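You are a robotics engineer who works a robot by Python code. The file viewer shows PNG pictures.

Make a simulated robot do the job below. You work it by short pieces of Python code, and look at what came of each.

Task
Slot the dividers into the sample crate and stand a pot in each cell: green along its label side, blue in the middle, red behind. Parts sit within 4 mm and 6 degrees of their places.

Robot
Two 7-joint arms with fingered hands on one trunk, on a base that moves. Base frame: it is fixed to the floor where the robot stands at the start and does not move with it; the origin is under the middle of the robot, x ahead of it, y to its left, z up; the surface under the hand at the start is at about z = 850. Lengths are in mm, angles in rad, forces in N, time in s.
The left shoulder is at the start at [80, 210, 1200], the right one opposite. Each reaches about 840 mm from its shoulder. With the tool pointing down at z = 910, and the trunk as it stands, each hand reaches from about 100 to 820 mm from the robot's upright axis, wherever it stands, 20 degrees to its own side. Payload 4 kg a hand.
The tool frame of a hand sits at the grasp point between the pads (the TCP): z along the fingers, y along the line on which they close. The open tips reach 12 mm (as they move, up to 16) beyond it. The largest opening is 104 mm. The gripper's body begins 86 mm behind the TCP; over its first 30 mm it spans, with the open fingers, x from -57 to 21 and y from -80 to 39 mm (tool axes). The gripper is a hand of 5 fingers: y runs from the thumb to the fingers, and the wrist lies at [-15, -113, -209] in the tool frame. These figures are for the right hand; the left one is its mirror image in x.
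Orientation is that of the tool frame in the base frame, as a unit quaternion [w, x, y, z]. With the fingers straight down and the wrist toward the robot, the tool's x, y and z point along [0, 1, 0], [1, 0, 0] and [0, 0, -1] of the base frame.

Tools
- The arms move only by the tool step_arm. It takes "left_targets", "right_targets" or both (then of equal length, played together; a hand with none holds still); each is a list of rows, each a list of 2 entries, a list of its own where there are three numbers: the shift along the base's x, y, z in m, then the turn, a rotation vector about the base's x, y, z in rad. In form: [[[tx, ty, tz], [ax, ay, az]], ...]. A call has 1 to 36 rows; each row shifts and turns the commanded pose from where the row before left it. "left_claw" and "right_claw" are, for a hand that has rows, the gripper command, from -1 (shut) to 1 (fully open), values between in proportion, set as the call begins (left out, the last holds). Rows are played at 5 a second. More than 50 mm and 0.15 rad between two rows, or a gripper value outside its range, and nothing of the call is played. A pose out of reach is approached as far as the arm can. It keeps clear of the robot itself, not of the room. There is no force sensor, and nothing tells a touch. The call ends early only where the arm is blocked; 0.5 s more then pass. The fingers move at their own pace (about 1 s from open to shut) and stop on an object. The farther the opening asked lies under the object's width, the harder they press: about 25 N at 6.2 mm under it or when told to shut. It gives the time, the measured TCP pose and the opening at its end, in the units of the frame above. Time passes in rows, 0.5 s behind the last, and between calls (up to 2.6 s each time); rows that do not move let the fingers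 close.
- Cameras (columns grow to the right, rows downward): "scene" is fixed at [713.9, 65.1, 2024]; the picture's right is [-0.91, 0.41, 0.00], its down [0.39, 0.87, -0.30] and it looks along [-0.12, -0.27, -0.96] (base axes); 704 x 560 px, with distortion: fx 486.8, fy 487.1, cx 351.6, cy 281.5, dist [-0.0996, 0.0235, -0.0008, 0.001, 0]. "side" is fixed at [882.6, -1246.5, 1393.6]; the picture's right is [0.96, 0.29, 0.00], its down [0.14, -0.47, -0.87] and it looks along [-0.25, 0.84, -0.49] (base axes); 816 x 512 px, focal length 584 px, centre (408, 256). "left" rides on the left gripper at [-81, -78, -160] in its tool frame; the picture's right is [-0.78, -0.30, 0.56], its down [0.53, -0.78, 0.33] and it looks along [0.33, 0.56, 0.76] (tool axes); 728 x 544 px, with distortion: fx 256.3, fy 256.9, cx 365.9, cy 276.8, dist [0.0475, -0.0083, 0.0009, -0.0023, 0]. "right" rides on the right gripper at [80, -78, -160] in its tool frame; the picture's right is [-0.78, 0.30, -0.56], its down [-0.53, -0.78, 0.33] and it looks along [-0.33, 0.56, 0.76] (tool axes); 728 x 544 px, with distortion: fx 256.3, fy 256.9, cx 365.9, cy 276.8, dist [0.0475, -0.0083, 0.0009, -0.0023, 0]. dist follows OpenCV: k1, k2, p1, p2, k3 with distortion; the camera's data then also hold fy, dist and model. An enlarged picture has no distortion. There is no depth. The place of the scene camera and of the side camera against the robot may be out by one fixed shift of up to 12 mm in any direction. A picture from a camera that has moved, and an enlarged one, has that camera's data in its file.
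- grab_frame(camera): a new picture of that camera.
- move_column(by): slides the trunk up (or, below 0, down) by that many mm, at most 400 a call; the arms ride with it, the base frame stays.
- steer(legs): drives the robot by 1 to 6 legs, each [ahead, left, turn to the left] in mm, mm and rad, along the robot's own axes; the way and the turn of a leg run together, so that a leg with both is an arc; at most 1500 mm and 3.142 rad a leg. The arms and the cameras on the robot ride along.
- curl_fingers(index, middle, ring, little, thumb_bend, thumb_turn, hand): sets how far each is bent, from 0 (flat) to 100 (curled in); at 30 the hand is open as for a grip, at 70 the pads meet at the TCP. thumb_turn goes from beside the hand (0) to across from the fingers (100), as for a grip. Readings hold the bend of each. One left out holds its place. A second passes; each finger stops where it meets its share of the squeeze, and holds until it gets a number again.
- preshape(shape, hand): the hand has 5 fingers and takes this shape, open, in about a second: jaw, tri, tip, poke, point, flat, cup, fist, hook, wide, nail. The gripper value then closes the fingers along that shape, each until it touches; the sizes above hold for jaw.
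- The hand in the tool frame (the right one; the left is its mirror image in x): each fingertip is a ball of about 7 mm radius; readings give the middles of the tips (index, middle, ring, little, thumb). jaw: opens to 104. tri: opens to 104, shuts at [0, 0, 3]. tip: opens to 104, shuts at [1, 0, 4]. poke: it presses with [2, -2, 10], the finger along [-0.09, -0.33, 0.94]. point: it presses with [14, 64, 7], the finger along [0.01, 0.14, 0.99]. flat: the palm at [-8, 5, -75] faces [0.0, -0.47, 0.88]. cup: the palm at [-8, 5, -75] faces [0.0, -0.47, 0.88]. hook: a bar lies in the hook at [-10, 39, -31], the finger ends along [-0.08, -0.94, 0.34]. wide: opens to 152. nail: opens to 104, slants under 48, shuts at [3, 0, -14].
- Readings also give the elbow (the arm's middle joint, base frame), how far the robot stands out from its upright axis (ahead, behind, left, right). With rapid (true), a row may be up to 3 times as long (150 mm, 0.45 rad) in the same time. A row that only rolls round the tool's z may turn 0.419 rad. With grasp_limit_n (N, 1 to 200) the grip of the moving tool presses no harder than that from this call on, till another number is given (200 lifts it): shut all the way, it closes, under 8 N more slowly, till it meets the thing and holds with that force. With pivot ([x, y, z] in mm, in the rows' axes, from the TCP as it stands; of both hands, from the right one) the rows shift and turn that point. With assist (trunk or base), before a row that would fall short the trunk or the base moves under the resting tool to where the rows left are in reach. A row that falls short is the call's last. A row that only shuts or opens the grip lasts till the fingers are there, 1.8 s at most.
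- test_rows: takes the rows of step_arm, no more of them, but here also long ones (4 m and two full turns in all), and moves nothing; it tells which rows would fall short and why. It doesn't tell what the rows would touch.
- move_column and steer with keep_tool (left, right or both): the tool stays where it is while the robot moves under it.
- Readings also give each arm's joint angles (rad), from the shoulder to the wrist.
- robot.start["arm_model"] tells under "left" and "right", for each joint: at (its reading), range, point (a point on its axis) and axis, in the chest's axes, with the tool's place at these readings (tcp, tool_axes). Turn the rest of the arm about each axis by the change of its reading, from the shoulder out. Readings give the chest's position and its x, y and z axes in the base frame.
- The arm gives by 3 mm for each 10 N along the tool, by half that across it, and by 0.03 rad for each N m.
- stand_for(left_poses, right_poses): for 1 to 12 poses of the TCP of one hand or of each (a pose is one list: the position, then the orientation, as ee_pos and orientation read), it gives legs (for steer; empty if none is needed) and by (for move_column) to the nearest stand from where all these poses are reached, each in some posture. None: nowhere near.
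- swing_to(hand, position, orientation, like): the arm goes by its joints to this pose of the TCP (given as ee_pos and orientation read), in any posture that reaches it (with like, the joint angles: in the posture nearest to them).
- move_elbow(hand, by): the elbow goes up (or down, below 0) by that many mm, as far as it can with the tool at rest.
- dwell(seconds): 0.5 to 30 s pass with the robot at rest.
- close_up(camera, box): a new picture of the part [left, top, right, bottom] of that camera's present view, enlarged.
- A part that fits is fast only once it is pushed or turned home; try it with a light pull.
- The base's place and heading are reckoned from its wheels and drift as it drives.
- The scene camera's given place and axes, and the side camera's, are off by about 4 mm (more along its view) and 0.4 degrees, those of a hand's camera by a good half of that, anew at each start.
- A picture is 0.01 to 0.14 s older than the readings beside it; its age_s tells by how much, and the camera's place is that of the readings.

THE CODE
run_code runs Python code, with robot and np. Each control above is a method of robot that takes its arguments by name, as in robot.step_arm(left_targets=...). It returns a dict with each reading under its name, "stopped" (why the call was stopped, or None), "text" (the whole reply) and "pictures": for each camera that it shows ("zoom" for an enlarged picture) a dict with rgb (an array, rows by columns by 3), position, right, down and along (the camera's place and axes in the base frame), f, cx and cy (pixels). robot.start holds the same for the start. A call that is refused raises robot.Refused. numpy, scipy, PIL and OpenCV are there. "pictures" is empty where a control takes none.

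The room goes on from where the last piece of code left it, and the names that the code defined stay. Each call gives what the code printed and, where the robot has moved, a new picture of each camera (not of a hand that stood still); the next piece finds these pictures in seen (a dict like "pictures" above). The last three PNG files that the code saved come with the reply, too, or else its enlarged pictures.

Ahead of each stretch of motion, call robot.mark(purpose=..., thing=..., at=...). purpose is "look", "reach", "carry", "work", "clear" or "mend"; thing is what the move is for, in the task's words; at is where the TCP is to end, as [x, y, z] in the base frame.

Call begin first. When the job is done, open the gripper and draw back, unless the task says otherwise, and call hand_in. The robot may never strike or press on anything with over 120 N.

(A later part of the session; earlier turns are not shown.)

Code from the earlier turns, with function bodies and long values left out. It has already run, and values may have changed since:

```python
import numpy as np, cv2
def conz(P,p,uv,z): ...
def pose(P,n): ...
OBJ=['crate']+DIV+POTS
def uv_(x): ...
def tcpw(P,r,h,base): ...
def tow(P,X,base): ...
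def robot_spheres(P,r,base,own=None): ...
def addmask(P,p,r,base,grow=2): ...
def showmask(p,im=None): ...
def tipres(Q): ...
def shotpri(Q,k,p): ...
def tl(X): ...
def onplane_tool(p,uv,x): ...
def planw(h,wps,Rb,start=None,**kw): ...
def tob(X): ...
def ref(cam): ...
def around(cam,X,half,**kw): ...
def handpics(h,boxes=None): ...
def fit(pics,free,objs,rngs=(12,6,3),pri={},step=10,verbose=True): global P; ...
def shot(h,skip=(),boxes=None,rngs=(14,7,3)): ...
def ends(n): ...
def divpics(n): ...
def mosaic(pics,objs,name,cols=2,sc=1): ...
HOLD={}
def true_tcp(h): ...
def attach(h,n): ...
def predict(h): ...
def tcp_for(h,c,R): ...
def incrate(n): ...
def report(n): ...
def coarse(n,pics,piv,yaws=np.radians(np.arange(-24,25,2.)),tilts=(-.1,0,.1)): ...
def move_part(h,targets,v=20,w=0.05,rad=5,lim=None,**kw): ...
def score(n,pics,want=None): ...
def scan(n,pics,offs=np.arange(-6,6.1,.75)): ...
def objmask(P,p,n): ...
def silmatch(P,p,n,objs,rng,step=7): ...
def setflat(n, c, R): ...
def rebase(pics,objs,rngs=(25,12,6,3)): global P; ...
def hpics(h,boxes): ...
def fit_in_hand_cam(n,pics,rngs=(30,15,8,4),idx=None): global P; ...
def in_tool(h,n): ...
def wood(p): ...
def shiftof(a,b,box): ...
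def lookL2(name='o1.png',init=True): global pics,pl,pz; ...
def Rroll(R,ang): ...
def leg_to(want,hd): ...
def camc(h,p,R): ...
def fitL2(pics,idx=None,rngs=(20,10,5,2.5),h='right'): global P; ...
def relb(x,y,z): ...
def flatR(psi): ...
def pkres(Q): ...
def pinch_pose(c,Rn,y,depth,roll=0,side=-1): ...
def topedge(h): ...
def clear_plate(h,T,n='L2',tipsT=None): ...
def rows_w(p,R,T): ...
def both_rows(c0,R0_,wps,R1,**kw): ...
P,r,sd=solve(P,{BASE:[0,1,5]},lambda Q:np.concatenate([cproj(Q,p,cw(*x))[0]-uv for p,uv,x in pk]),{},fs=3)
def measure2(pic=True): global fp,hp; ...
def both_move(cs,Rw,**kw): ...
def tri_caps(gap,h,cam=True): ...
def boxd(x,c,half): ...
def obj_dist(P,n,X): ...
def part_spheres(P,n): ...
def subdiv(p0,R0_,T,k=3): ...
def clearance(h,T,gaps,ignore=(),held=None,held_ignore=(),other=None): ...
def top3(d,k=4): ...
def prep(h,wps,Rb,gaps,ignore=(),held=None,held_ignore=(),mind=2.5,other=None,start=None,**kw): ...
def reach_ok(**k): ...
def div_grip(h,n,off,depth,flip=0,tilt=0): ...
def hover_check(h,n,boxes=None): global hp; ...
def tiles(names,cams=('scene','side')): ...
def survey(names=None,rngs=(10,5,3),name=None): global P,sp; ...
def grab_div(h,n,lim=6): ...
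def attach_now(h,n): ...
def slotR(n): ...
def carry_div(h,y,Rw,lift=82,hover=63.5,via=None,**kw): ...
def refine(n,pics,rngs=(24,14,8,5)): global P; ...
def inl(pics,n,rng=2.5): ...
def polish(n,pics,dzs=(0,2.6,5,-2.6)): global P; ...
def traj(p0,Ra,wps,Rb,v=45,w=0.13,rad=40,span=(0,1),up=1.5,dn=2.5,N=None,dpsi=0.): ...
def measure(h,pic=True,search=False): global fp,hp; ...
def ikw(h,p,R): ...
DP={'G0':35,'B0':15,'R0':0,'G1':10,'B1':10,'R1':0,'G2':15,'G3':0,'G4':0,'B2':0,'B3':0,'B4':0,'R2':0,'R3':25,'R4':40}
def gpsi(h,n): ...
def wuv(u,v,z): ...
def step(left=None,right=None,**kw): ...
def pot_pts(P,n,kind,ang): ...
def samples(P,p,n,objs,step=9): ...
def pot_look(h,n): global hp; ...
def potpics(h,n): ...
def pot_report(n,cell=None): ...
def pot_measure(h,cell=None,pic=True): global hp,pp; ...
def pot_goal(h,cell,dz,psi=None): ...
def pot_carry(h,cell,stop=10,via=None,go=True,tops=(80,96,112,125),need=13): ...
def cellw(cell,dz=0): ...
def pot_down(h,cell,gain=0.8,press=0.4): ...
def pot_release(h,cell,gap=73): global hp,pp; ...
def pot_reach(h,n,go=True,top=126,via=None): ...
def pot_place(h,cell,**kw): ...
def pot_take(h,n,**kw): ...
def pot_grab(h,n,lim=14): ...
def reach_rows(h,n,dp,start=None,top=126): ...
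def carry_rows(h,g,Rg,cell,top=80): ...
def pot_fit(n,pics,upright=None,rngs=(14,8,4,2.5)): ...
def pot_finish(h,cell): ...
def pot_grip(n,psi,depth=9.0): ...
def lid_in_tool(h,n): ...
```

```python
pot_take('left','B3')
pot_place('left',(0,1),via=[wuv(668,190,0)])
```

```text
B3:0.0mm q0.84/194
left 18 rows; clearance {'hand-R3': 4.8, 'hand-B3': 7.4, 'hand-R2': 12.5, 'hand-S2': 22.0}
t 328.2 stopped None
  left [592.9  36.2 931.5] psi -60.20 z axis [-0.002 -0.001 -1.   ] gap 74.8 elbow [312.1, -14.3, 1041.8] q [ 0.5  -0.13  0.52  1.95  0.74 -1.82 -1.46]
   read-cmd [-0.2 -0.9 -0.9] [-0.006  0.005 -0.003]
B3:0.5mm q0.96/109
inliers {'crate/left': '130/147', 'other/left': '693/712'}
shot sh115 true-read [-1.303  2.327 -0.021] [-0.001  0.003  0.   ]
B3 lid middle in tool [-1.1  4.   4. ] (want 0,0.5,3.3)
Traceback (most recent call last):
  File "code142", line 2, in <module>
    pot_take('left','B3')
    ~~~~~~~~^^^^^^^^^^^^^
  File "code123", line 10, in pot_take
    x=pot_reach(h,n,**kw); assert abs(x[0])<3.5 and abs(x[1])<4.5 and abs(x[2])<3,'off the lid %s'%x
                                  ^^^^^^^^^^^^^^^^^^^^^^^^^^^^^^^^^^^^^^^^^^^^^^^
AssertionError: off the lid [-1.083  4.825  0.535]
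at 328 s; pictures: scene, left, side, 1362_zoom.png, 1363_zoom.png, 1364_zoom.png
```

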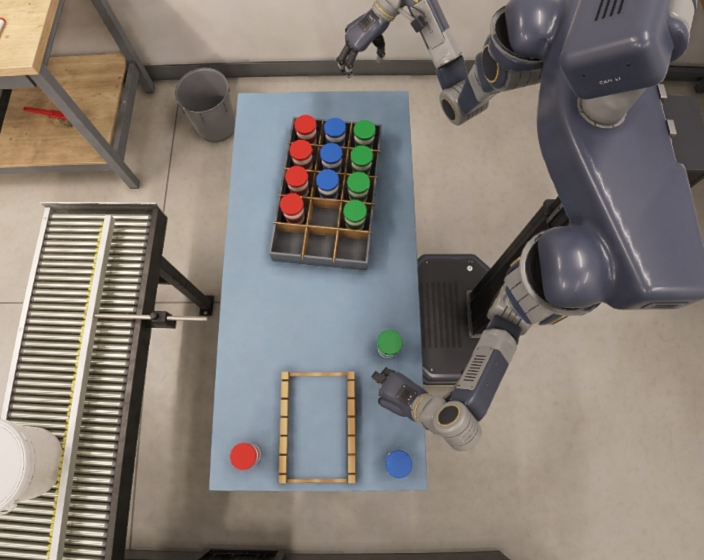

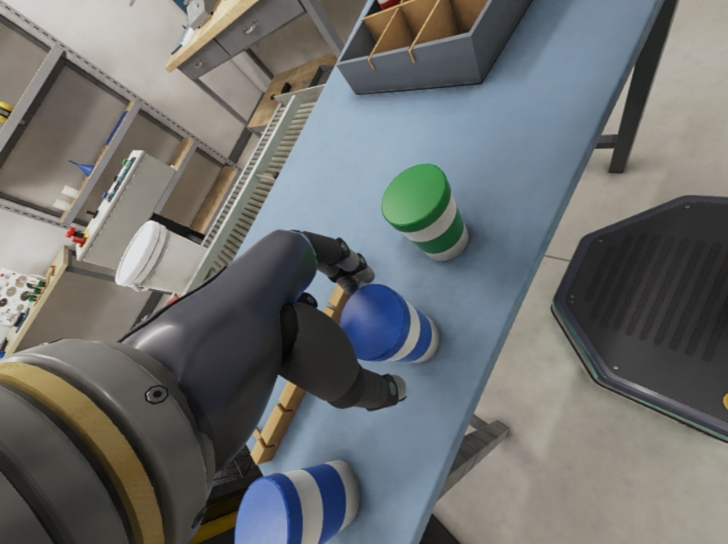

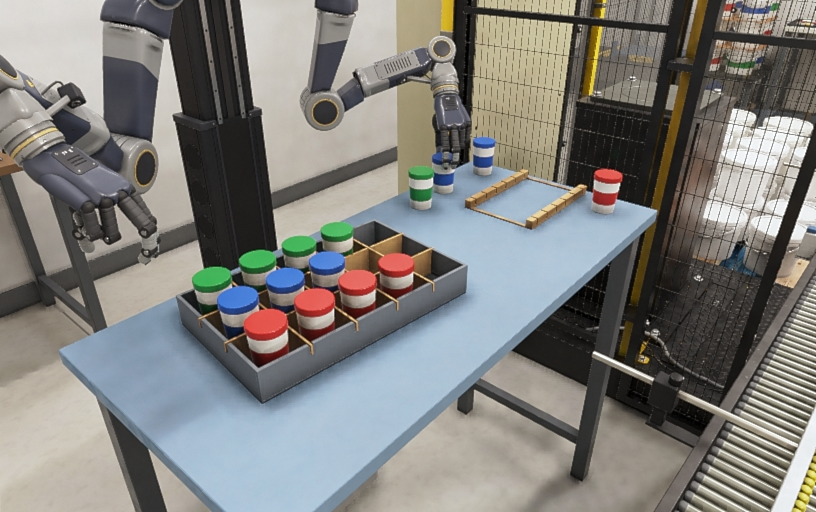

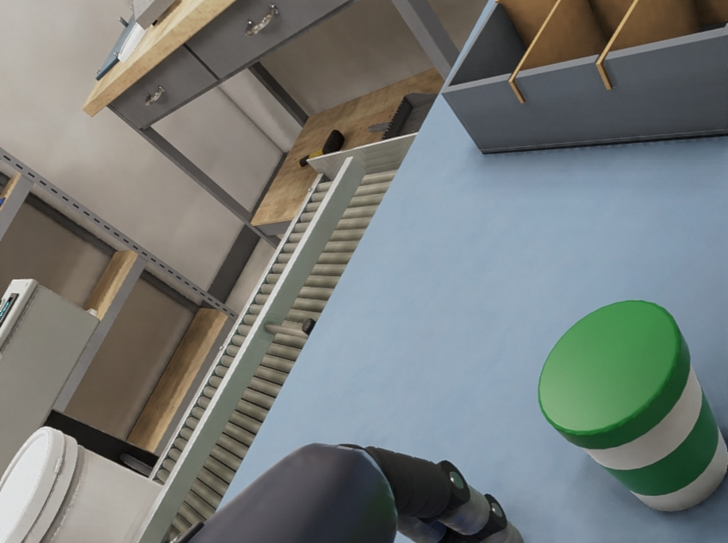

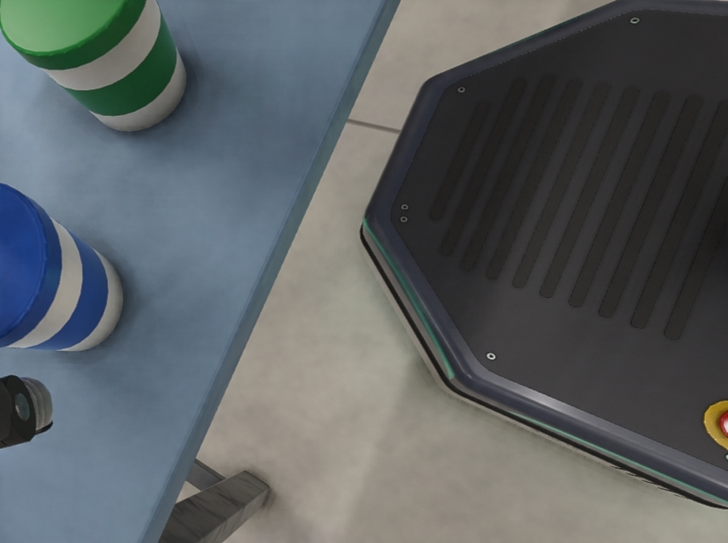

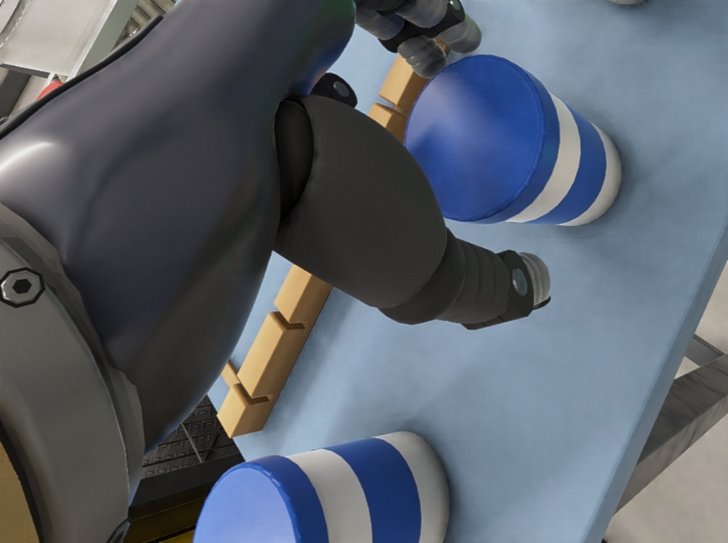

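```python
def pot_center(h,n):
    a,Ra=true_tcp(h); x=lid_in_tool(h,n)-[0,-1.2,3.5]
    step(**{h:planw(h,[a+Ra@x*0.85],Ra,start=(a,Ra),v=8,N=1)}); return pot_look(h,n)-[0,-1.2,3.5]
def pot_take(h,n,**kw):
    x=pot_reach(h,n,**kw); assert np.abs(x).max()<7,'off the lid %s'%x
    if abs(x[0])>3.5 or abs(x[1])>4.5 or abs(x[2])>3: x=pot_center(h,n); assert np.abs(x).max()<3.5
    q,_=pot_grab(h,n); assert q>.45 and pose(P,n)[1][2,2]>.998
x=pot_center('left','B3'); assert np.abs(x).max()<3.5
q,_=pot_grab('left','B3'); assert q>.45
pot_place('left',(0,1),via=[wuv(668,190,0)])
```

```text
t 329.1 stopped None
  left [594.4  31.9 931.7] psi -60.20 z axis [-0.001  0.002 -1.   ] gap 74.8 elbow [309.0, -14.8, 1044.5] q [ 0.49 -0.14  0.51  1.96  0.74 -1.81 -1.45]
   read-cmd [-0.1 -0.9 -0.2] [-0.004  0.004 -0.003]
inliers {'crate/left': '131/148', 'other/left': '679/702'}
shot sh116 true-read [-0.199  1.199 -0.469] [-0.003  0.002  0.002]
B3 lid middle in tool [-0.7 -2.   3.8] (want 0,0.5,3.3)
t 331.0 stopped None
  left [593.2  32.1 930. ] psi -60.20 z axis [-0.001  0.002 -1.   ] gap 47.8 elbow [309.0, -14.8, 1044.5] q [ 0.49 -0.14  0.51  1.96  0.74 -1.8  -1.45]
   read-cmd [-1.3 -0.7 -1.9] [-0.004  0.004 -0.003]
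  tips [[-8.9, 30.3, 4.2], [9.1, 29.0, 4.8], [0.3, -35.4, 3.3]]
inliers {'crate/left': '135/148', 'other/left': '476/489'}
shot sh117 true-read [-0.434  0.281  0.275] [-0.002  0.    -0.   ]
fit quality 0.74
B3 at [537.  263.4] z 0.1 tilt [ 0.003 -0.005]
in hand [ 0.626 -2.264 78.594] top [ 0.368 -1.86  -6.287] up [-0.003  0.005 -1.   ]
carry B3 top 80 20 rows {'hand-B2': 12.9, 'hand-R3': 13.0, 'part-B2': 20.9} {'part-S3': 13.3, 'part-L2': 16.8}
Traceback (most recent call last):
  File "code143", line 11, in <module>
    pot_place('left',(0,1),via=[wuv(668,190,0)])
    ~~~~~~~~~^^^^^^^^^^^^^^^^^^^^^^^^^^^^^^^^^^^
  File "code123", line 4, in pot_place
    q,e=pot_carry(h,cell,**kw); c,R=incrate(n)
        ~~~~~~~~~^^^^^^^^^^^^^
  File "code120", line 20, in pot_carry
    rows=rows_w(a,Ra,T); print('carry',n,'top',top,len(rows),'rows',top3(d,3),top3(d2,2)); reach_ok(**{h:rows})
                                                                                           ~~~~~~~~^^^^^^^^^^^^
  File "code77", line 10, in reach_ok
    tr=robot.test_rows(**{h+'_targets':r for h,r in k.items()})['text']; assert tr.startswith('every'),tr[:500]
                                                                                ~~~~~~~~~~~~~^^^^^^^^^
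AssertionError: left hand would fall short: row 10, 11, 12, 13, 14, 15, 16, 17 (row 10: joint 1 at its end (1 is at the shoulder); short by 19.0 mm and 0.017 rad; another posture of the arm reaches the last pose; with assist the robot looks for a place from which the rows are in reach)
left fingertips at the last pose, as now bent (base frame): [[575.0, -471.0, 942.0], [592.0, -466.0, 942.0], [598.0, -426.0, 1006.0], [609.0, -423.0, 1013.0], [567.0, -406.0, 942.0]]
at 331 s; pictures: scene, left, side, o1.png
```

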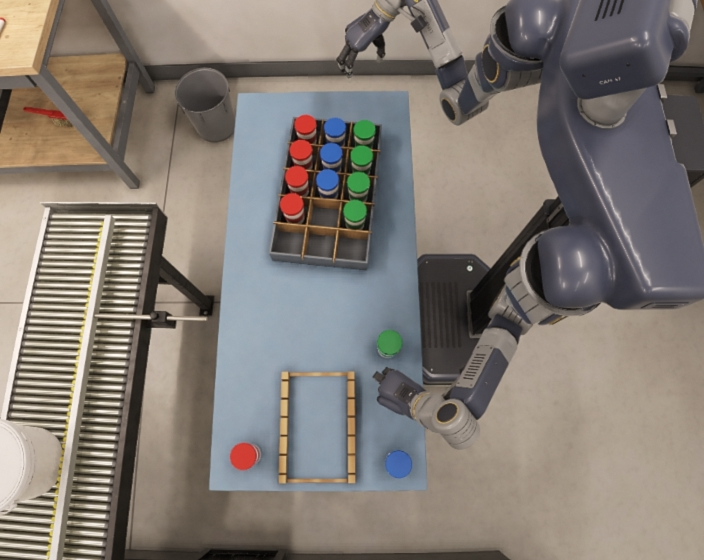

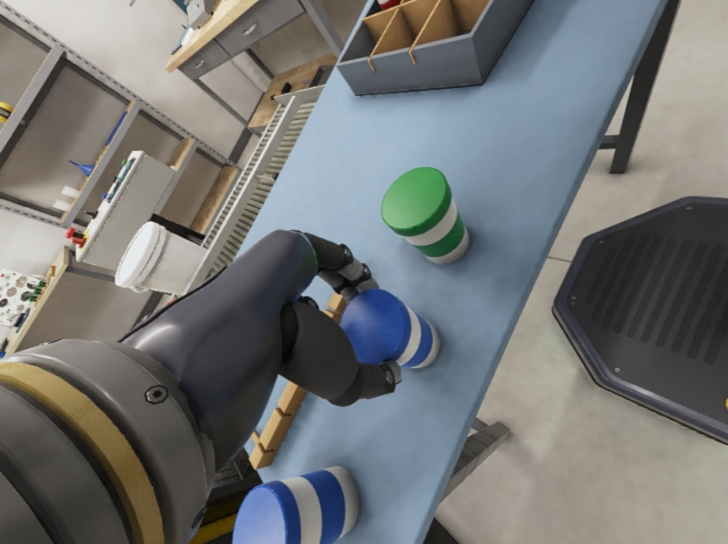

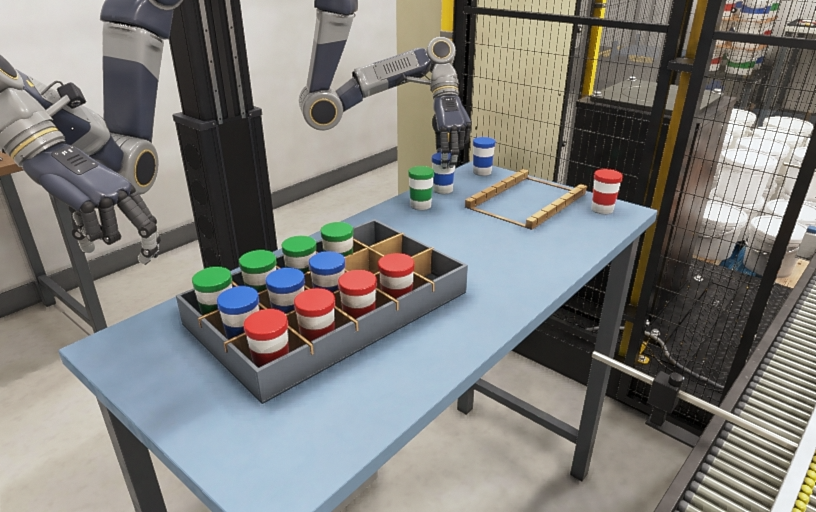

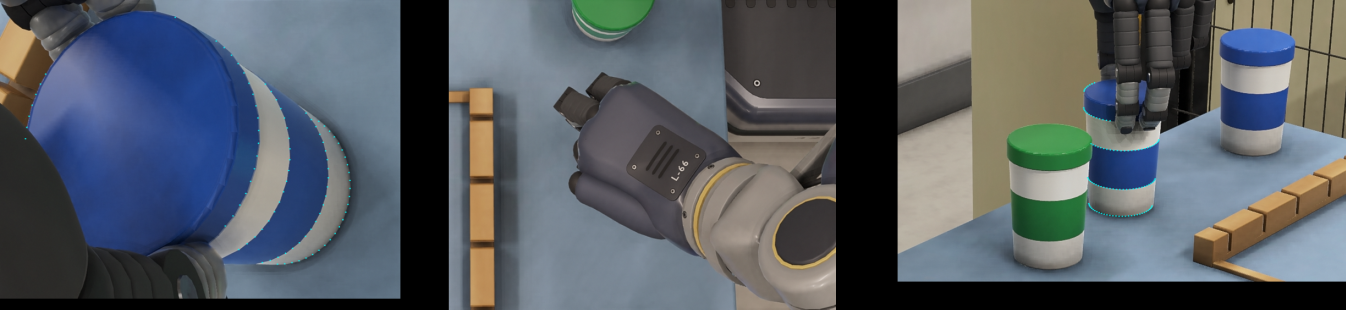

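```python
def try_carry(h,cell,via,top,span=(.15,.72),v=38):
    n=HOLD[h][0]; a,Ra=true_tcp(h); pt,Rt=pot_goal(h,cell,10); zt=a[2]+top
    wps=[np.r_[a[:2],zt]]+[np.r_[x[:2],zt] for x in via]+[np.r_[pt[:2],zt],pt]
    T=traj(a,Ra,wps,Rt,v=v,w=0.1,rad=[(35,45)]+[(60,60)]*len(via)+[(30,top-64)],span=span,up=2.5,dn=4); rows=rows_w(a,Ra,T)
    return len(rows),robot.test_rows(**{h+'_targets':rows})['text'].split('\n')[0][:110]
for top in(80,112):
    for via in([],[(610,215)],[(640,200)],[(668,190)],[(700,200)],[(690,260)],[(740,230)]):
        print(top,via,try_carry('left',(0,1),[wuv(*x,0) for x in via],top))
```

```text
80 [] (19, 'every row is in reach')
80 [(610, 215)] (20, 'left hand would fall short: row 11, 12, 13, 14, 15, 16 (row 11: joint 1 at its end (1 is at the shoulder); sho')
80 [(640, 200)] (20, 'left hand would fall short: row 10, 11, 12, 13, 14, 15, 16 (row 10: joint 1 at its end (1 is at the shoulder);')
80 [(668, 190)] (20, 'left hand would fall short: row 10, 11, 12, 13, 14, 15, 16, 17 (row 10: joint 1 at its end (1 is at the should')
80 [(700, 200)] (21, 'left hand would fall short: row 10, 11, 12, 13, 14, 15, 16, 17, 18 (row 10: joint 1 at its end (1 is at the sh')
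80 [(690, 260)] (22, 'left hand would fall short: row 11, 12, 13, 14, 15, 16, 17, 18, 19 (row 11: joint 1 at its end (1 is at the sh')
80 [(740, 230)] (23, 'left hand would fall short: row 10, 11, 12, 13, 14, 15, 16, 17, 18, 19, 20 (row 10: joint 1 at its end (1 is a')
112 [] (21, 'every row is in reach')
112 [(610, 215)] (21, 'left hand would fall short: row 11, 12, 13, 14, 15, 16, 17 (row 11: joint 1 at its end (1 is at the shoulder);')
112 [(640, 200)] (22, 'left hand would fall short: row 11, 12, 13, 14, 15, 16, 17, 18 (row 11: joint 1 at its end (1 is at the should')
112 [(668, 190)] (22, 'left hand would fall short: row 11, 12, 13, 14, 15, 16, 17, 18 (row 11: joint 1 at its end (1 is at the should')
112 [(700, 200)] (23, 'left hand would fall short: row 11, 12, 13, 14, 15, 16, 17, 18, 19 (row 11: joint 1 at its end (1 is at the sh')
112 [(690, 260)] (23, 'left hand would fall short: row 12, 13, 14, 15, 16, 17, 18, 19 (row 12: joint 1, 2 at its end (1 is at the sho')
112 [(740, 230)] (24, 'left hand would fall short: row 11, 12, 13, 14, 15, 16, 17, 18, 19, 20 (row 11: joint 1, 2 at its end (1 is at')
at 331 s; pictures: scene, side
```

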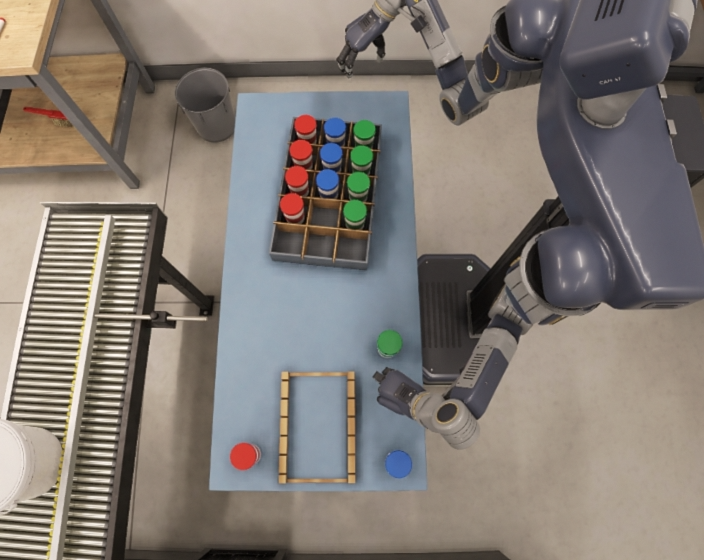

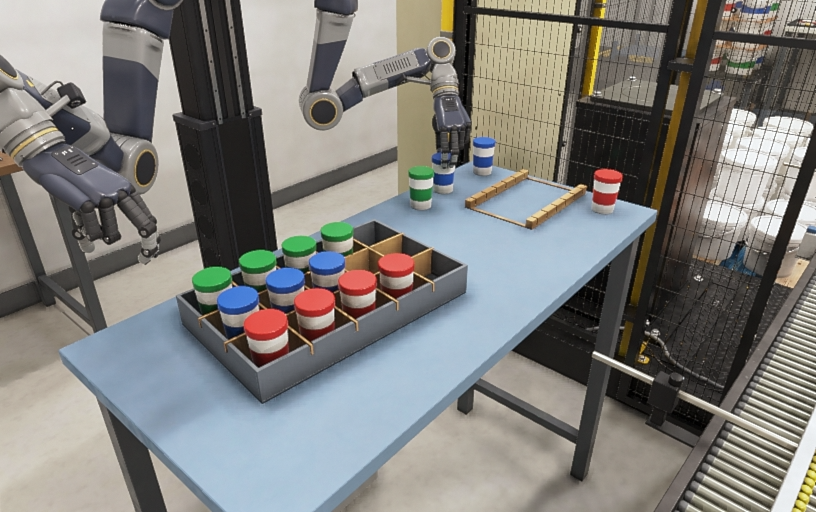

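```python
pot_place('left',(0,1),tops=(112,125))
```

```text
carry B3 top 112 21 rows {'hand-B2': 12.9, 'hand-R3': 13.0, 'part-B2': 20.9} {'part-S3': 26.4, 'part-L2': 26.9}
t 337.6 stopped None
  left [ 574.3 -440.4  945.6] psi -74.82 z axis [-0.005 -0.007 -1.   ] gap 47.4 elbow [336.6, -139.5, 1071.4] q [-1.26  0.54  0.94  1.47 -0.07 -1.24 -0.61]
   read-cmd [-2.5 -2.  -1.3] [-0.006  0.008  0.   ]
inliers {'crate/left': '253/313', 'other/left': '1822/2020'}
shot sh118 true-read [-0.633 -0.073 -0.068] [-0.002  0.001 -0.001]
fit quality 0.73
B3 cell (0, 1) base off [-0.2 -1.8] lid off [-0.3 -1.2] z over floor 10.0 tilt [-0.001  0.006]
in hand [ 1.406 -2.533 78.852] top [ 1.042 -2.365 -6.03 ] up [-0.004  0.002 -1.   ]
t 338.9 stopped None
  left [ 576.6 -440.2  935.4] psi -74.94 z axis [ 0.001  0.004 -1.   ] gap 47.3 elbow [336.7, -137.8, 1073.4] q [-1.26  0.53  0.94  1.44 -0.07 -1.22 -0.61]
   read-cmd [-0.9 -2.5 -1. ] [ 0.001  0.004 -0.002]
inliers {'crate/left': '249/319', 'other/left': '1736/1918'}
shot sh119 true-read [-0.614  0.21  -0.734] [-0.002 -0.    -0.001]
fit quality 0.75
B3 cell (0, 1) base off [ 0.2 -0.5] lid off [ 0.4 -0.5] z over floor -0.1 tilt [ 0.003 -0.   ]
in hand [-0.565 -2.604 78.106] top [-0.255 -2.552 -6.776] up [ 0.004  0.001 -1.   ]
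t 340.4 stopped None
  left [ 576.7 -439.7  934.9] psi -74.83 z axis [-0.001  0.006 -1.   ] gap 73.8 elbow [336.7, -137.8, 1073.4] q [-1.26  0.53  0.94  1.44 -0.07 -1.22 -0.61]
   read-cmd [-0.8 -2.  -1.5] [0.002 0.006 0.   ]
inliers {'crate/left': '246/314', 'other/left': '1746/1913'}
shot sh120 true-read [ 0.552 -0.363  0.368] [-0.003  0.    -0.001]
B3 cell (0, 1) base off [ 0.  -0.3] lid off [ 0.3 -0.6] z over floor -0.1 tilt [ 0.003 -0.003]
fit quality 0.69
B3 cell (0, 1) base off [ 0.2 -0.5] lid off [ 0.2 -0.5] z over floor -0.0 tilt [0. 0.]
at 340 s; pictures: scene, left, side, o1.png
```

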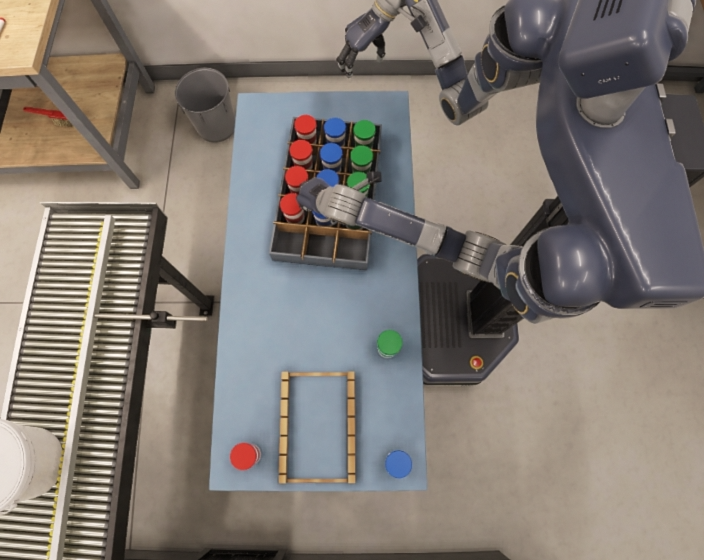

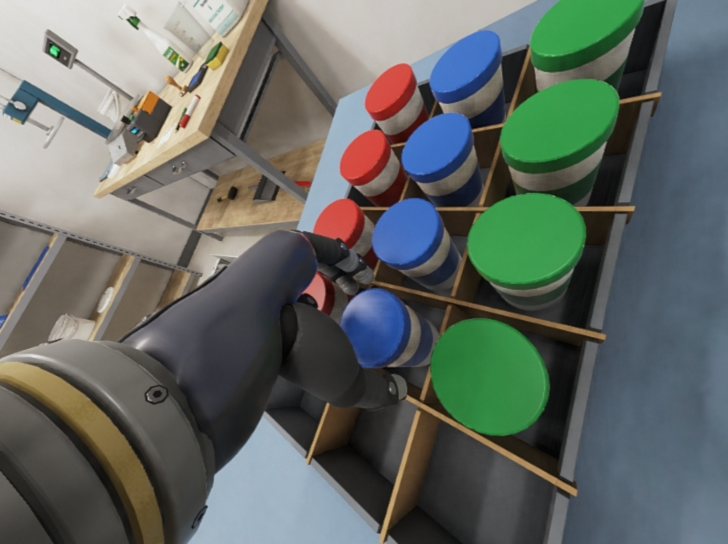

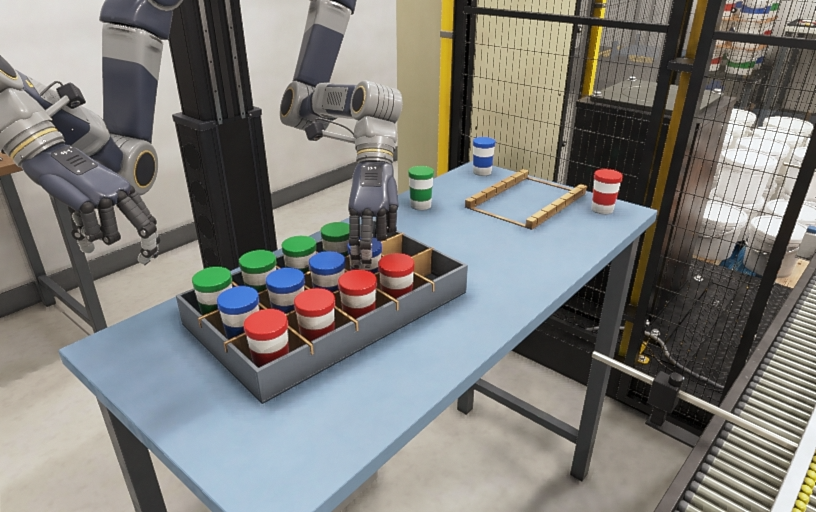

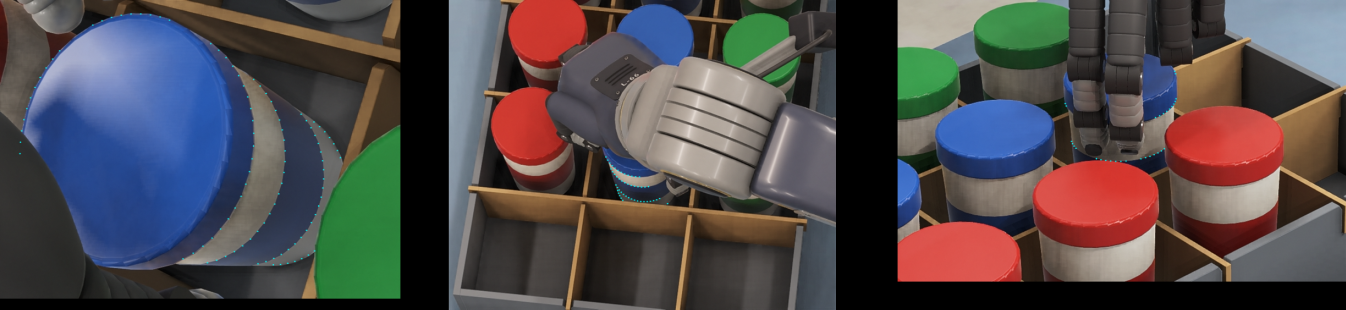

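```python
survey([n for n in OBJ if n[0] in 'GBR'])
r1,g,Rg=reach_rows('left','R4',DP['R4']); r2=carry_rows('left',g,Rg,(1,2))
print(len(r1),len(r2),robot.test_rows(left_targets=(r1+r2)[:36])['text'].split('\n')[0][:130])
pot_take('left','R4')
```

```text
G0:0.1mm q0.96/304; G1:0.1mm q0.95/369; G2:0.3mm q0.98/60; G3:0.3mm q0.97/180; G4:0.1mm q0.94/284; B0:0.1mm q0.97/359; B1:0.1mm q0.93/446; B2:0.0mm q0.94/230; B3:0.2mm q0.90/145; B4:0.1mm q0.97/206; R0:0.0mm q0.96/371; R1:0.0mm q0.96/466; R2:0.2mm q0.96/350; R3:0.2mm q0.94/323; R4:0.0mm q0.91/275
20 21 every row is in reach
R4:0.0mm q0.91/275
left 20 rows; clearance {'hand-B3': 5.6, 'hand-R4': 7.4, 'hand-R3': 7.8, 'hand-B2': 11.5}
t 345.5 stopped None
  left [960.   29.6 931.2] psi -33.28 z axis [ 0.007 -0.005 -1.   ] gap 73.9 elbow [607.7, -39.4, 1160.8] q [ 0.31  0.99  0.98  0.7  -0.16 -1.16 -1.21]
   read-cmd [-1.7 -2.  -0.9] [-0.009 -0.003 -0.004]
R4:0.2mm q0.95/186
inliers {'other/left': '198/208'}
shot sh121 true-read [ 0.653  1.102 -1.228] [-0.003  0.001  0.002]
R4 lid middle in tool [-0.6  0.1  2.5] (want 0,0.5,3.3)
t 347.6 stopped None
  left [960.2  29.7 931. ] psi -33.28 z axis [ 0.007 -0.005 -1.   ] gap 48.6 elbow [609.1, -41.3, 1160.8] q [ 0.31  0.99  0.98  0.7  -0.16 -1.16 -1.21]
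   read-cmd [-1.5 -1.9 -1.1] [-0.009 -0.003 -0.004]
  tips [[-8.9, 30.2, 3.9], [9.5, 29.5, 3.9], [-0.1, -35.0, 2.8]]
inliers {}
shot sh122 true-read [-0.  0.  0.] [0. 0. 0.]
fit quality 0.60
R4 at [874.9 406. ] z 0.5 tilt [ 0.008 -0.001]
in hand [-0.218 -2.123 78.941] top [-0.323 -0.68  -5.93 ] up [-0.001  0.017 -1.   ]
at 348 s; pictures: scene, left, side, o1.png
```

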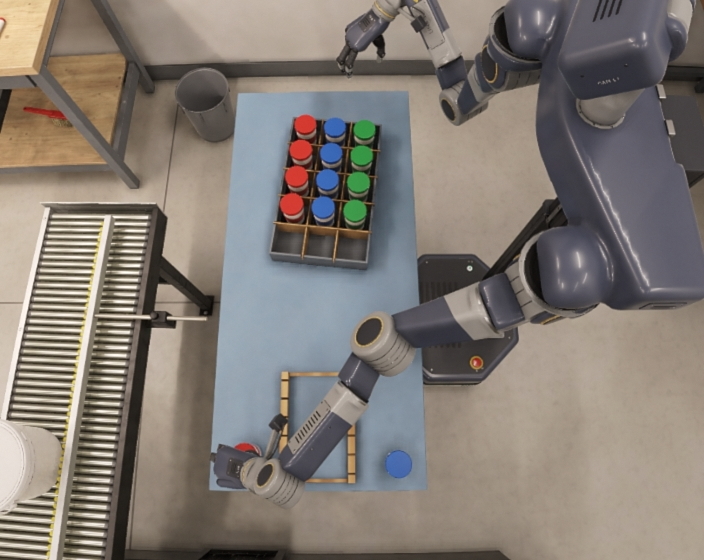

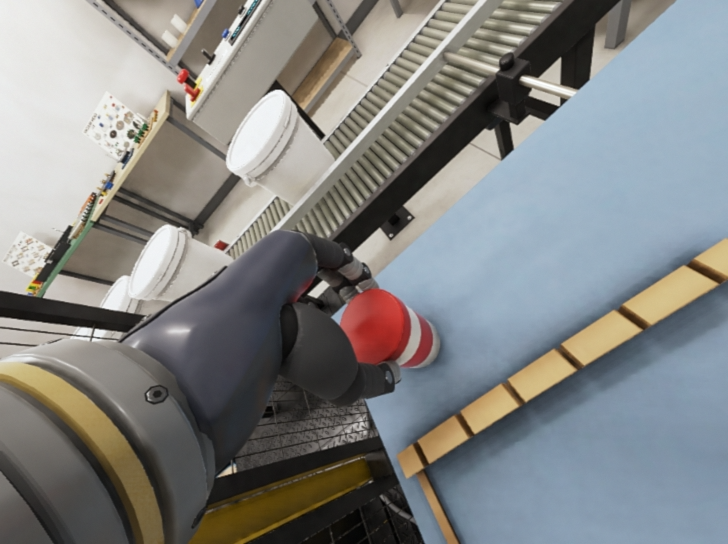

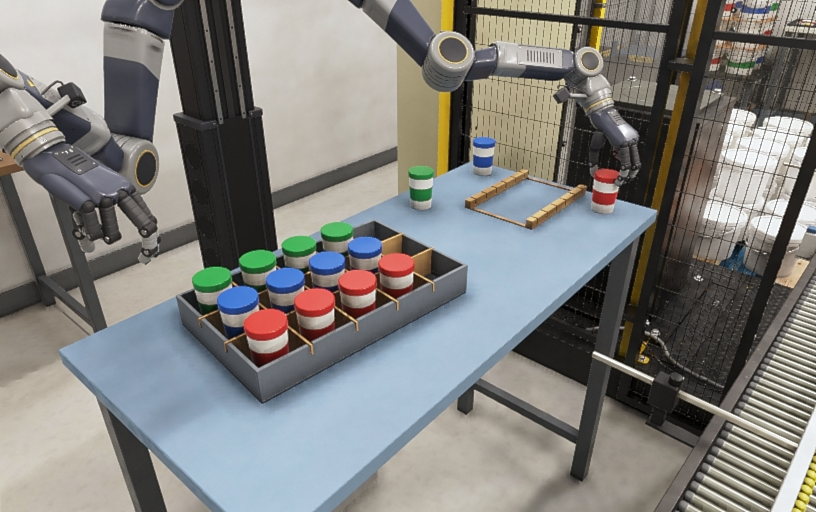

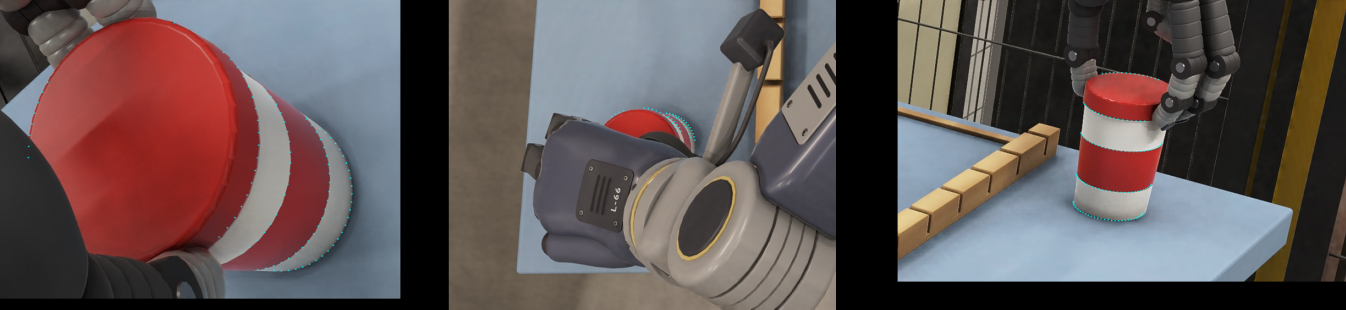

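```python
pot_place('left',(1,2))
for n,cell in(('G4',(-1,2)),('B4',(0,2))):
    for dp in(-15,0,15,30,45):
        r1,g,Rg=reach_rows('left',n,dp); r2=carry_rows('left',g,Rg,cell)
        print(n,dp,len(r1),len(r2),robot.test_rows(left_targets=(r1+r2)[:36])['text'].split('\n')[0][:130])
```

```text
carry R4 top 80 21 rows {'hand-R3': 15.3, 'part-R3': 22.9, 'hand-S3': 29.1} {'part-crate': 14.2, 'part-L1': 17.7}
t 352.7 stopped None
  left [ 683.4 -409.7  945.4] psi -74.83 z axis [ 0.006 -0.013 -1.   ] gap 47.0 elbow [393.3, -173.6, 1094.3] q [-0.92  0.67  0.93  1.29 -0.02 -1.28 -0.91]
   read-cmd [-0.7 -2.6 -1.3] [-0.006  0.001 -0.   ]
inliers {'crate/left': '158/184', 'other/left': '1801/2010'}
shot sh123 true-read [0.532 0.535 0.667] [-0.002 -0.001 -0.001]
fit quality 0.68
R4 cell (1, 2) base off [0.6 1.7] lid off [0.3 1.3] z over floor 9.1 tilt [-0.004 -0.004]
in hand [-0.616 -3.29  80.261] top [-0.924 -1.881 -4.61 ] up [-0.004  0.017 -1.   ]
t 353.6 stopped None
  left [ 684.  -409.6  935.2] psi -74.82 z axis [-0.003 -0.01  -1.   ] gap 47.0 elbow [395.4, -172.4, 1093.2] q [-0.91  0.67  0.93  1.26 -0.01 -1.26 -0.91]
   read-cmd [ 0.3 -1.8 -1.9] [-0.001  0.005 -0.   ]
inliers {'crate/left': '157/167', 'other/left': '1703/1931'}
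shot sh124 true-read [0.503 0.671 0.321] [-0.002 -0.001 -0.   ]
fit quality 0.69
R4 cell (1, 2) base off [0.2 1.8] lid off [0.2 1.4] z over floor -0.0 tilt [ 0.001 -0.004]
in hand [-0.885 -3.201 78.884] top [-1.498 -1.954 -5.987] up [-0.007  0.015 -1.   ]
t 355.1 stopped None
  left [ 683.2 -409.1  936.4] psi -74.82 z axis [-0.001 -0.01  -1.   ] gap 74.8 elbow [395.4, -172.4, 1093.2] q [-0.91  0.66  0.93  1.26 -0.01 -1.26 -0.91]
   read-cmd [-0.5 -1.3 -0.7] [-0.001  0.003 -0.   ]
inliers {'crate/left': '148/155', 'other/left': '1719/1929'}
shot sh125 true-read [-0.434 -0.276 -0.068] [-0.002  0.001 -0.001]
R4 cell (1, 2) base off [-0.1  1.5] lid off [-0.1  1.6] z over floor -0.1 tilt [-0.     0.001]
fit quality 0.63
R4 cell (1, 2) base off [-0.1  1.5] lid off [-0.1  1.5] z over floor -0.0 tilt [0. 0.]
G4 -15 14 14 every row is in reach
G4 0 14 14 every row is in reach
G4 15 14 14 every row is in reach
G4 30 14 14 every row is in reach
G4 45 15 16 every row is in reach
B4 -15 20 21 every row is in reach
B4 0 20 21 every row is in reach
B4 15 20 21 every row is in reach
B4 30 20 21 every row is in reach
B4 45 20 21 every row is in reach
at 355 s; pictures: scene, left, side, o1.png
```

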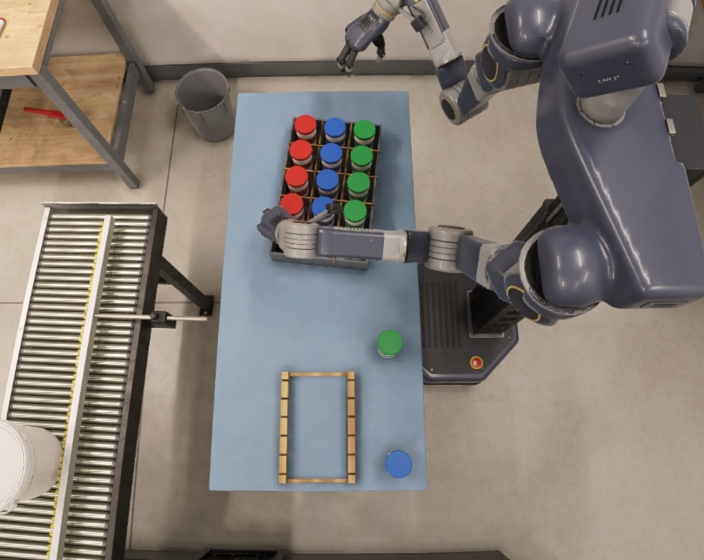

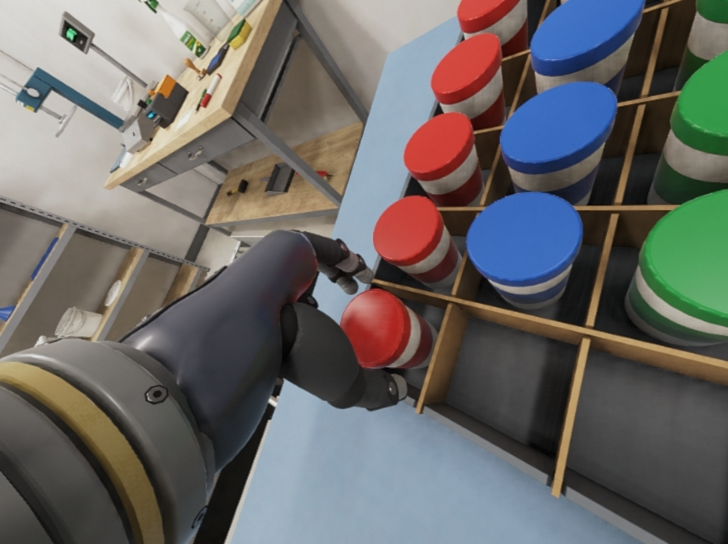

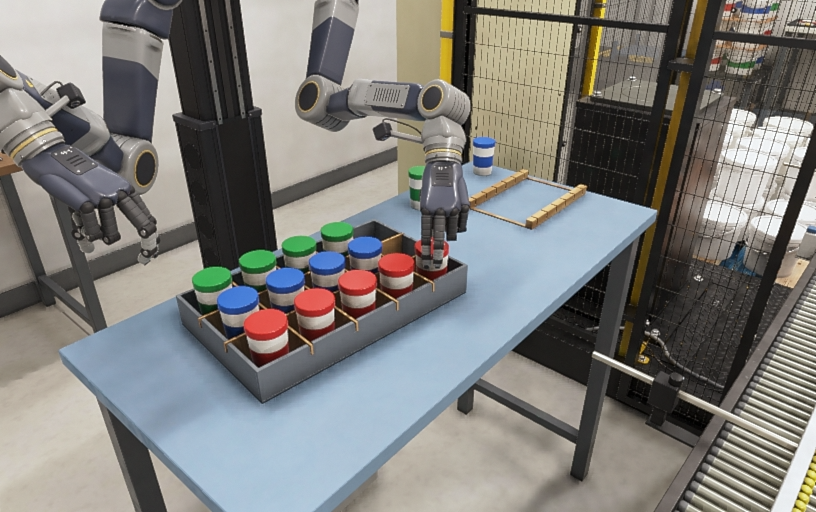

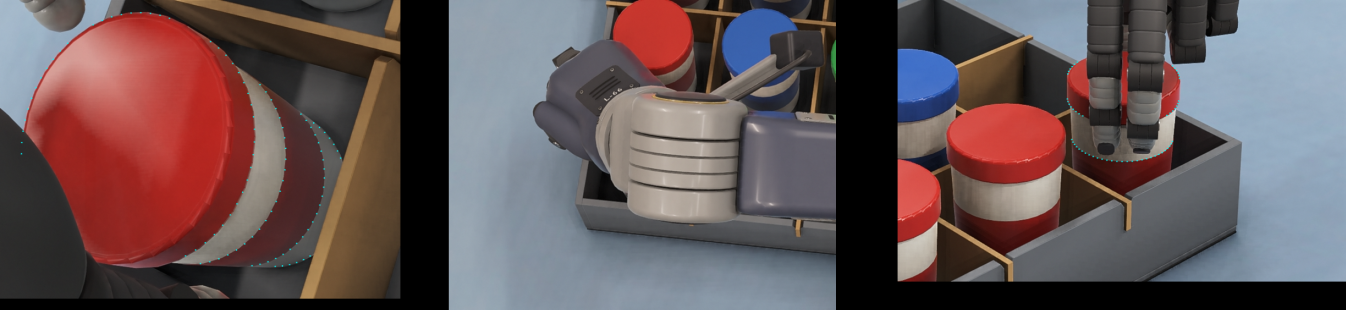

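```python
DP['B4']=30
pot_take('left','B4')
for top in(80,112): print(top,try_carry('left',(0,2),[],top))
pot_carry('left',(0,2),go=False)
```

```text
B4:0.1mm q0.98/206
left 20 rows; clearance {'hand-R4': 6.3, 'hand-B4': 7.4, 'hand-R3': 11.8, 'hand-L1': 22.2}
t 360.3 stopped None
  left [660.7 176.2 930.3] psi -45.08 z axis [ 0.  0. -1.] gap 74.9 elbow [436.3, 23.3, 1045.9] q [ 0.9   0.3   0.5   1.56  0.52 -1.9  -1.58]
   read-cmd [-1.6 -2.9 -1.5] [-0.005  0.002 -0.002]
B4:0.3mm q0.98/121
inliers {'other/left': '313/321'}
shot sh126 true-read [0.171 0.987 0.   ] [-0.003 -0.     0.001]
B4 lid middle in tool [ 0.8 -1.4  2.8] (want 0,0.5,3.3)
t 362.2 stopped None
  left [660.8 176.3 929.8] psi -45.08 z axis [ 0.  0. -1.] gap 49.6 elbow [434.8, 25.8, 1047.0] q [ 0.89  0.3   0.5   1.56  0.52 -1.9  -1.58]
   read-cmd [-1.5 -2.8 -2. ] [-0.005  0.002 -0.002]
  tips [[-8.8, 30.5, 3.8], [8.6, 30.3, 4.3], [0.4, -34.9, 3.4]]
inliers {'other/left': '111/114'}
shot sh127 true-read [0.348 1.042 0.743] [-0.001 -0.001  0.001]
fit quality 0.77
B4 at [541.3 423.4] z 0.1 tilt [ 0.004 -0.005]
in hand [ 0.827 -2.497 78.905] top [ 0.478 -1.939 -5.975] up [-0.004  0.007 -1.   ]
80 (21, 'every row is in reach')
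112 (23, 'every row is in reach')
carry B4 top 80 21 rows {'hand-R4': 13.2, 'hand-B3': 13.9, 'part-G4': 21.1} {'part-crate': 14.9, 'part-L2': 16.0}
at 362 s; pictures: scene, left, side, o1.png
```

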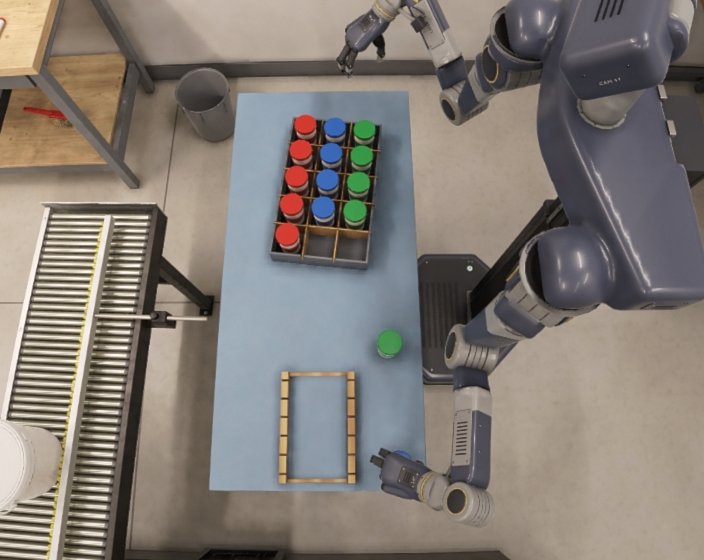

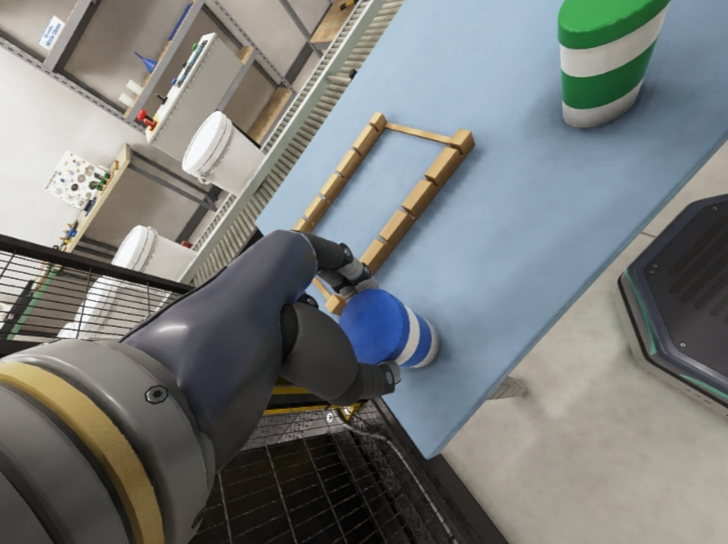

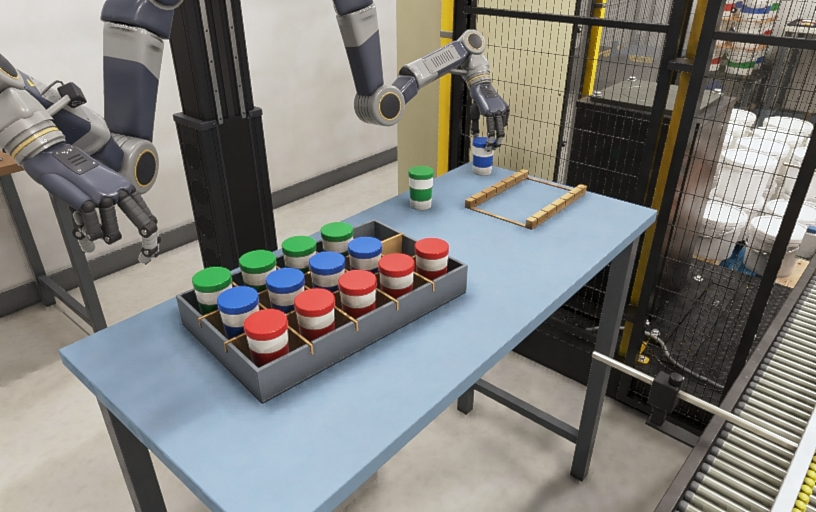

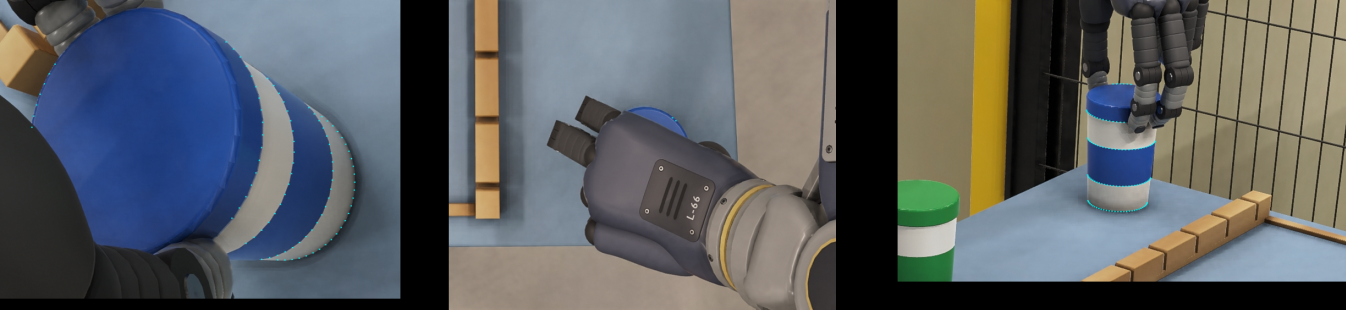

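```python
pot_place('left',(0,2),tops=(96,112))
for dp in(-15,0,15,30):
    r1,g,Rg=reach_rows('left','G4',dp); r2=carry_rows('left',g,Rg,(-1,2))
    print(dp,len(r1),len(r2),robot.test_rows(left_targets=(r1+r2)[:36])['text'].split('\n')[0][:130])
```

```text
carry B4 top 96 22 rows {'hand-R4': 13.2, 'hand-B3': 13.9, 'part-R4': 21.6} {'part-L2': 18.8, 'part-crate': 19.0}
t 367.9 stopped None
  left [ 614.4 -371.3  945.8] psi -75.05 z axis [-0.005 -0.005 -1.   ] gap 46.8 elbow [473.5, 0.9, 1055.0] q [ 0.26  0.4  -0.88  1.6   0.46 -1.2  -0.22]
   read-cmd [-1.  -1.9 -0.9] [-0.002  0.007 -0.001]
inliers {'crate/left': '269/347', 'other/left': '1897/2100'}
shot sh128 true-read [-0.121 -0.244 -0.922] [-0.002  0.002  0.001]
fit quality 0.67
B4 cell (0, 2) base off [-1.  0.] lid off [-0.7  0.3] z over floor 9.5 tilt [0.003 0.003]
in hand [ 0.38  -3.19  78.762] top [-0.023 -2.849 -6.119] up [-0.005  0.004 -1.   ]
t 369.1 stopped None
  left [ 615.8 -372.2  935.4] psi -75.07 z axis [ 0.005 -0.005 -1.   ] gap 46.4 elbow [469.7, 3.5, 1053.4] q [ 0.26  0.38 -0.89  1.57  0.45 -1.17 -0.24]
   read-cmd [-0.1 -2.6 -1.5] [-0.003  0.    -0.001]
inliers {'crate/left': '261/331', 'other/left': '1786/1972'}
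shot sh129 true-read [-0.641  0.601 -0.619] [-0.002  0.001 -0.   ]
fit quality 0.75
B4 cell (0, 2) base off [0.9 0.1] lid off [ 0.8 -0.6] z over floor 0.1 tilt [-0.002 -0.008]
in hand [ 0.161 -2.482 78.09 ] top [-0.323 -1.406 -6.785] up [-0.006  0.013 -1.   ]
t 370.6 stopped None
  left [ 615.6 -372.1  935.9] psi -75.07 z axis [ 0.005 -0.005 -1.   ] gap 74.3 elbow [469.7, 3.5, 1053.4] q [ 0.26  0.38 -0.89  1.57  0.45 -1.17 -0.24]
   read-cmd [-0.3 -2.5 -1. ] [-0.003  0.    -0.001]
inliers {'crate/left': '251/325', 'other/left': '1805/1985'}
shot sh130 true-read [-0.575  0.692 -0.617] [-0.002  0.002 -0.   ]
B4 cell (0, 2) base off [0.8 0.1] lid off [ 1.  -0.5] z over floor -0.1 tilt [ 0.002 -0.007]
fit quality 0.62
B4 cell (0, 2) base off [ 0.9 -0.2] lid off [ 0.9 -0.2] z over floor -0.0 tilt [0. 0.]
-15 13 14 every row is in reach
0 13 14 every row is in reach
15 13 14 every row is in reach
30 13 14 every row is in reach
at 371 s; pictures: scene, left, side, o1.png
```

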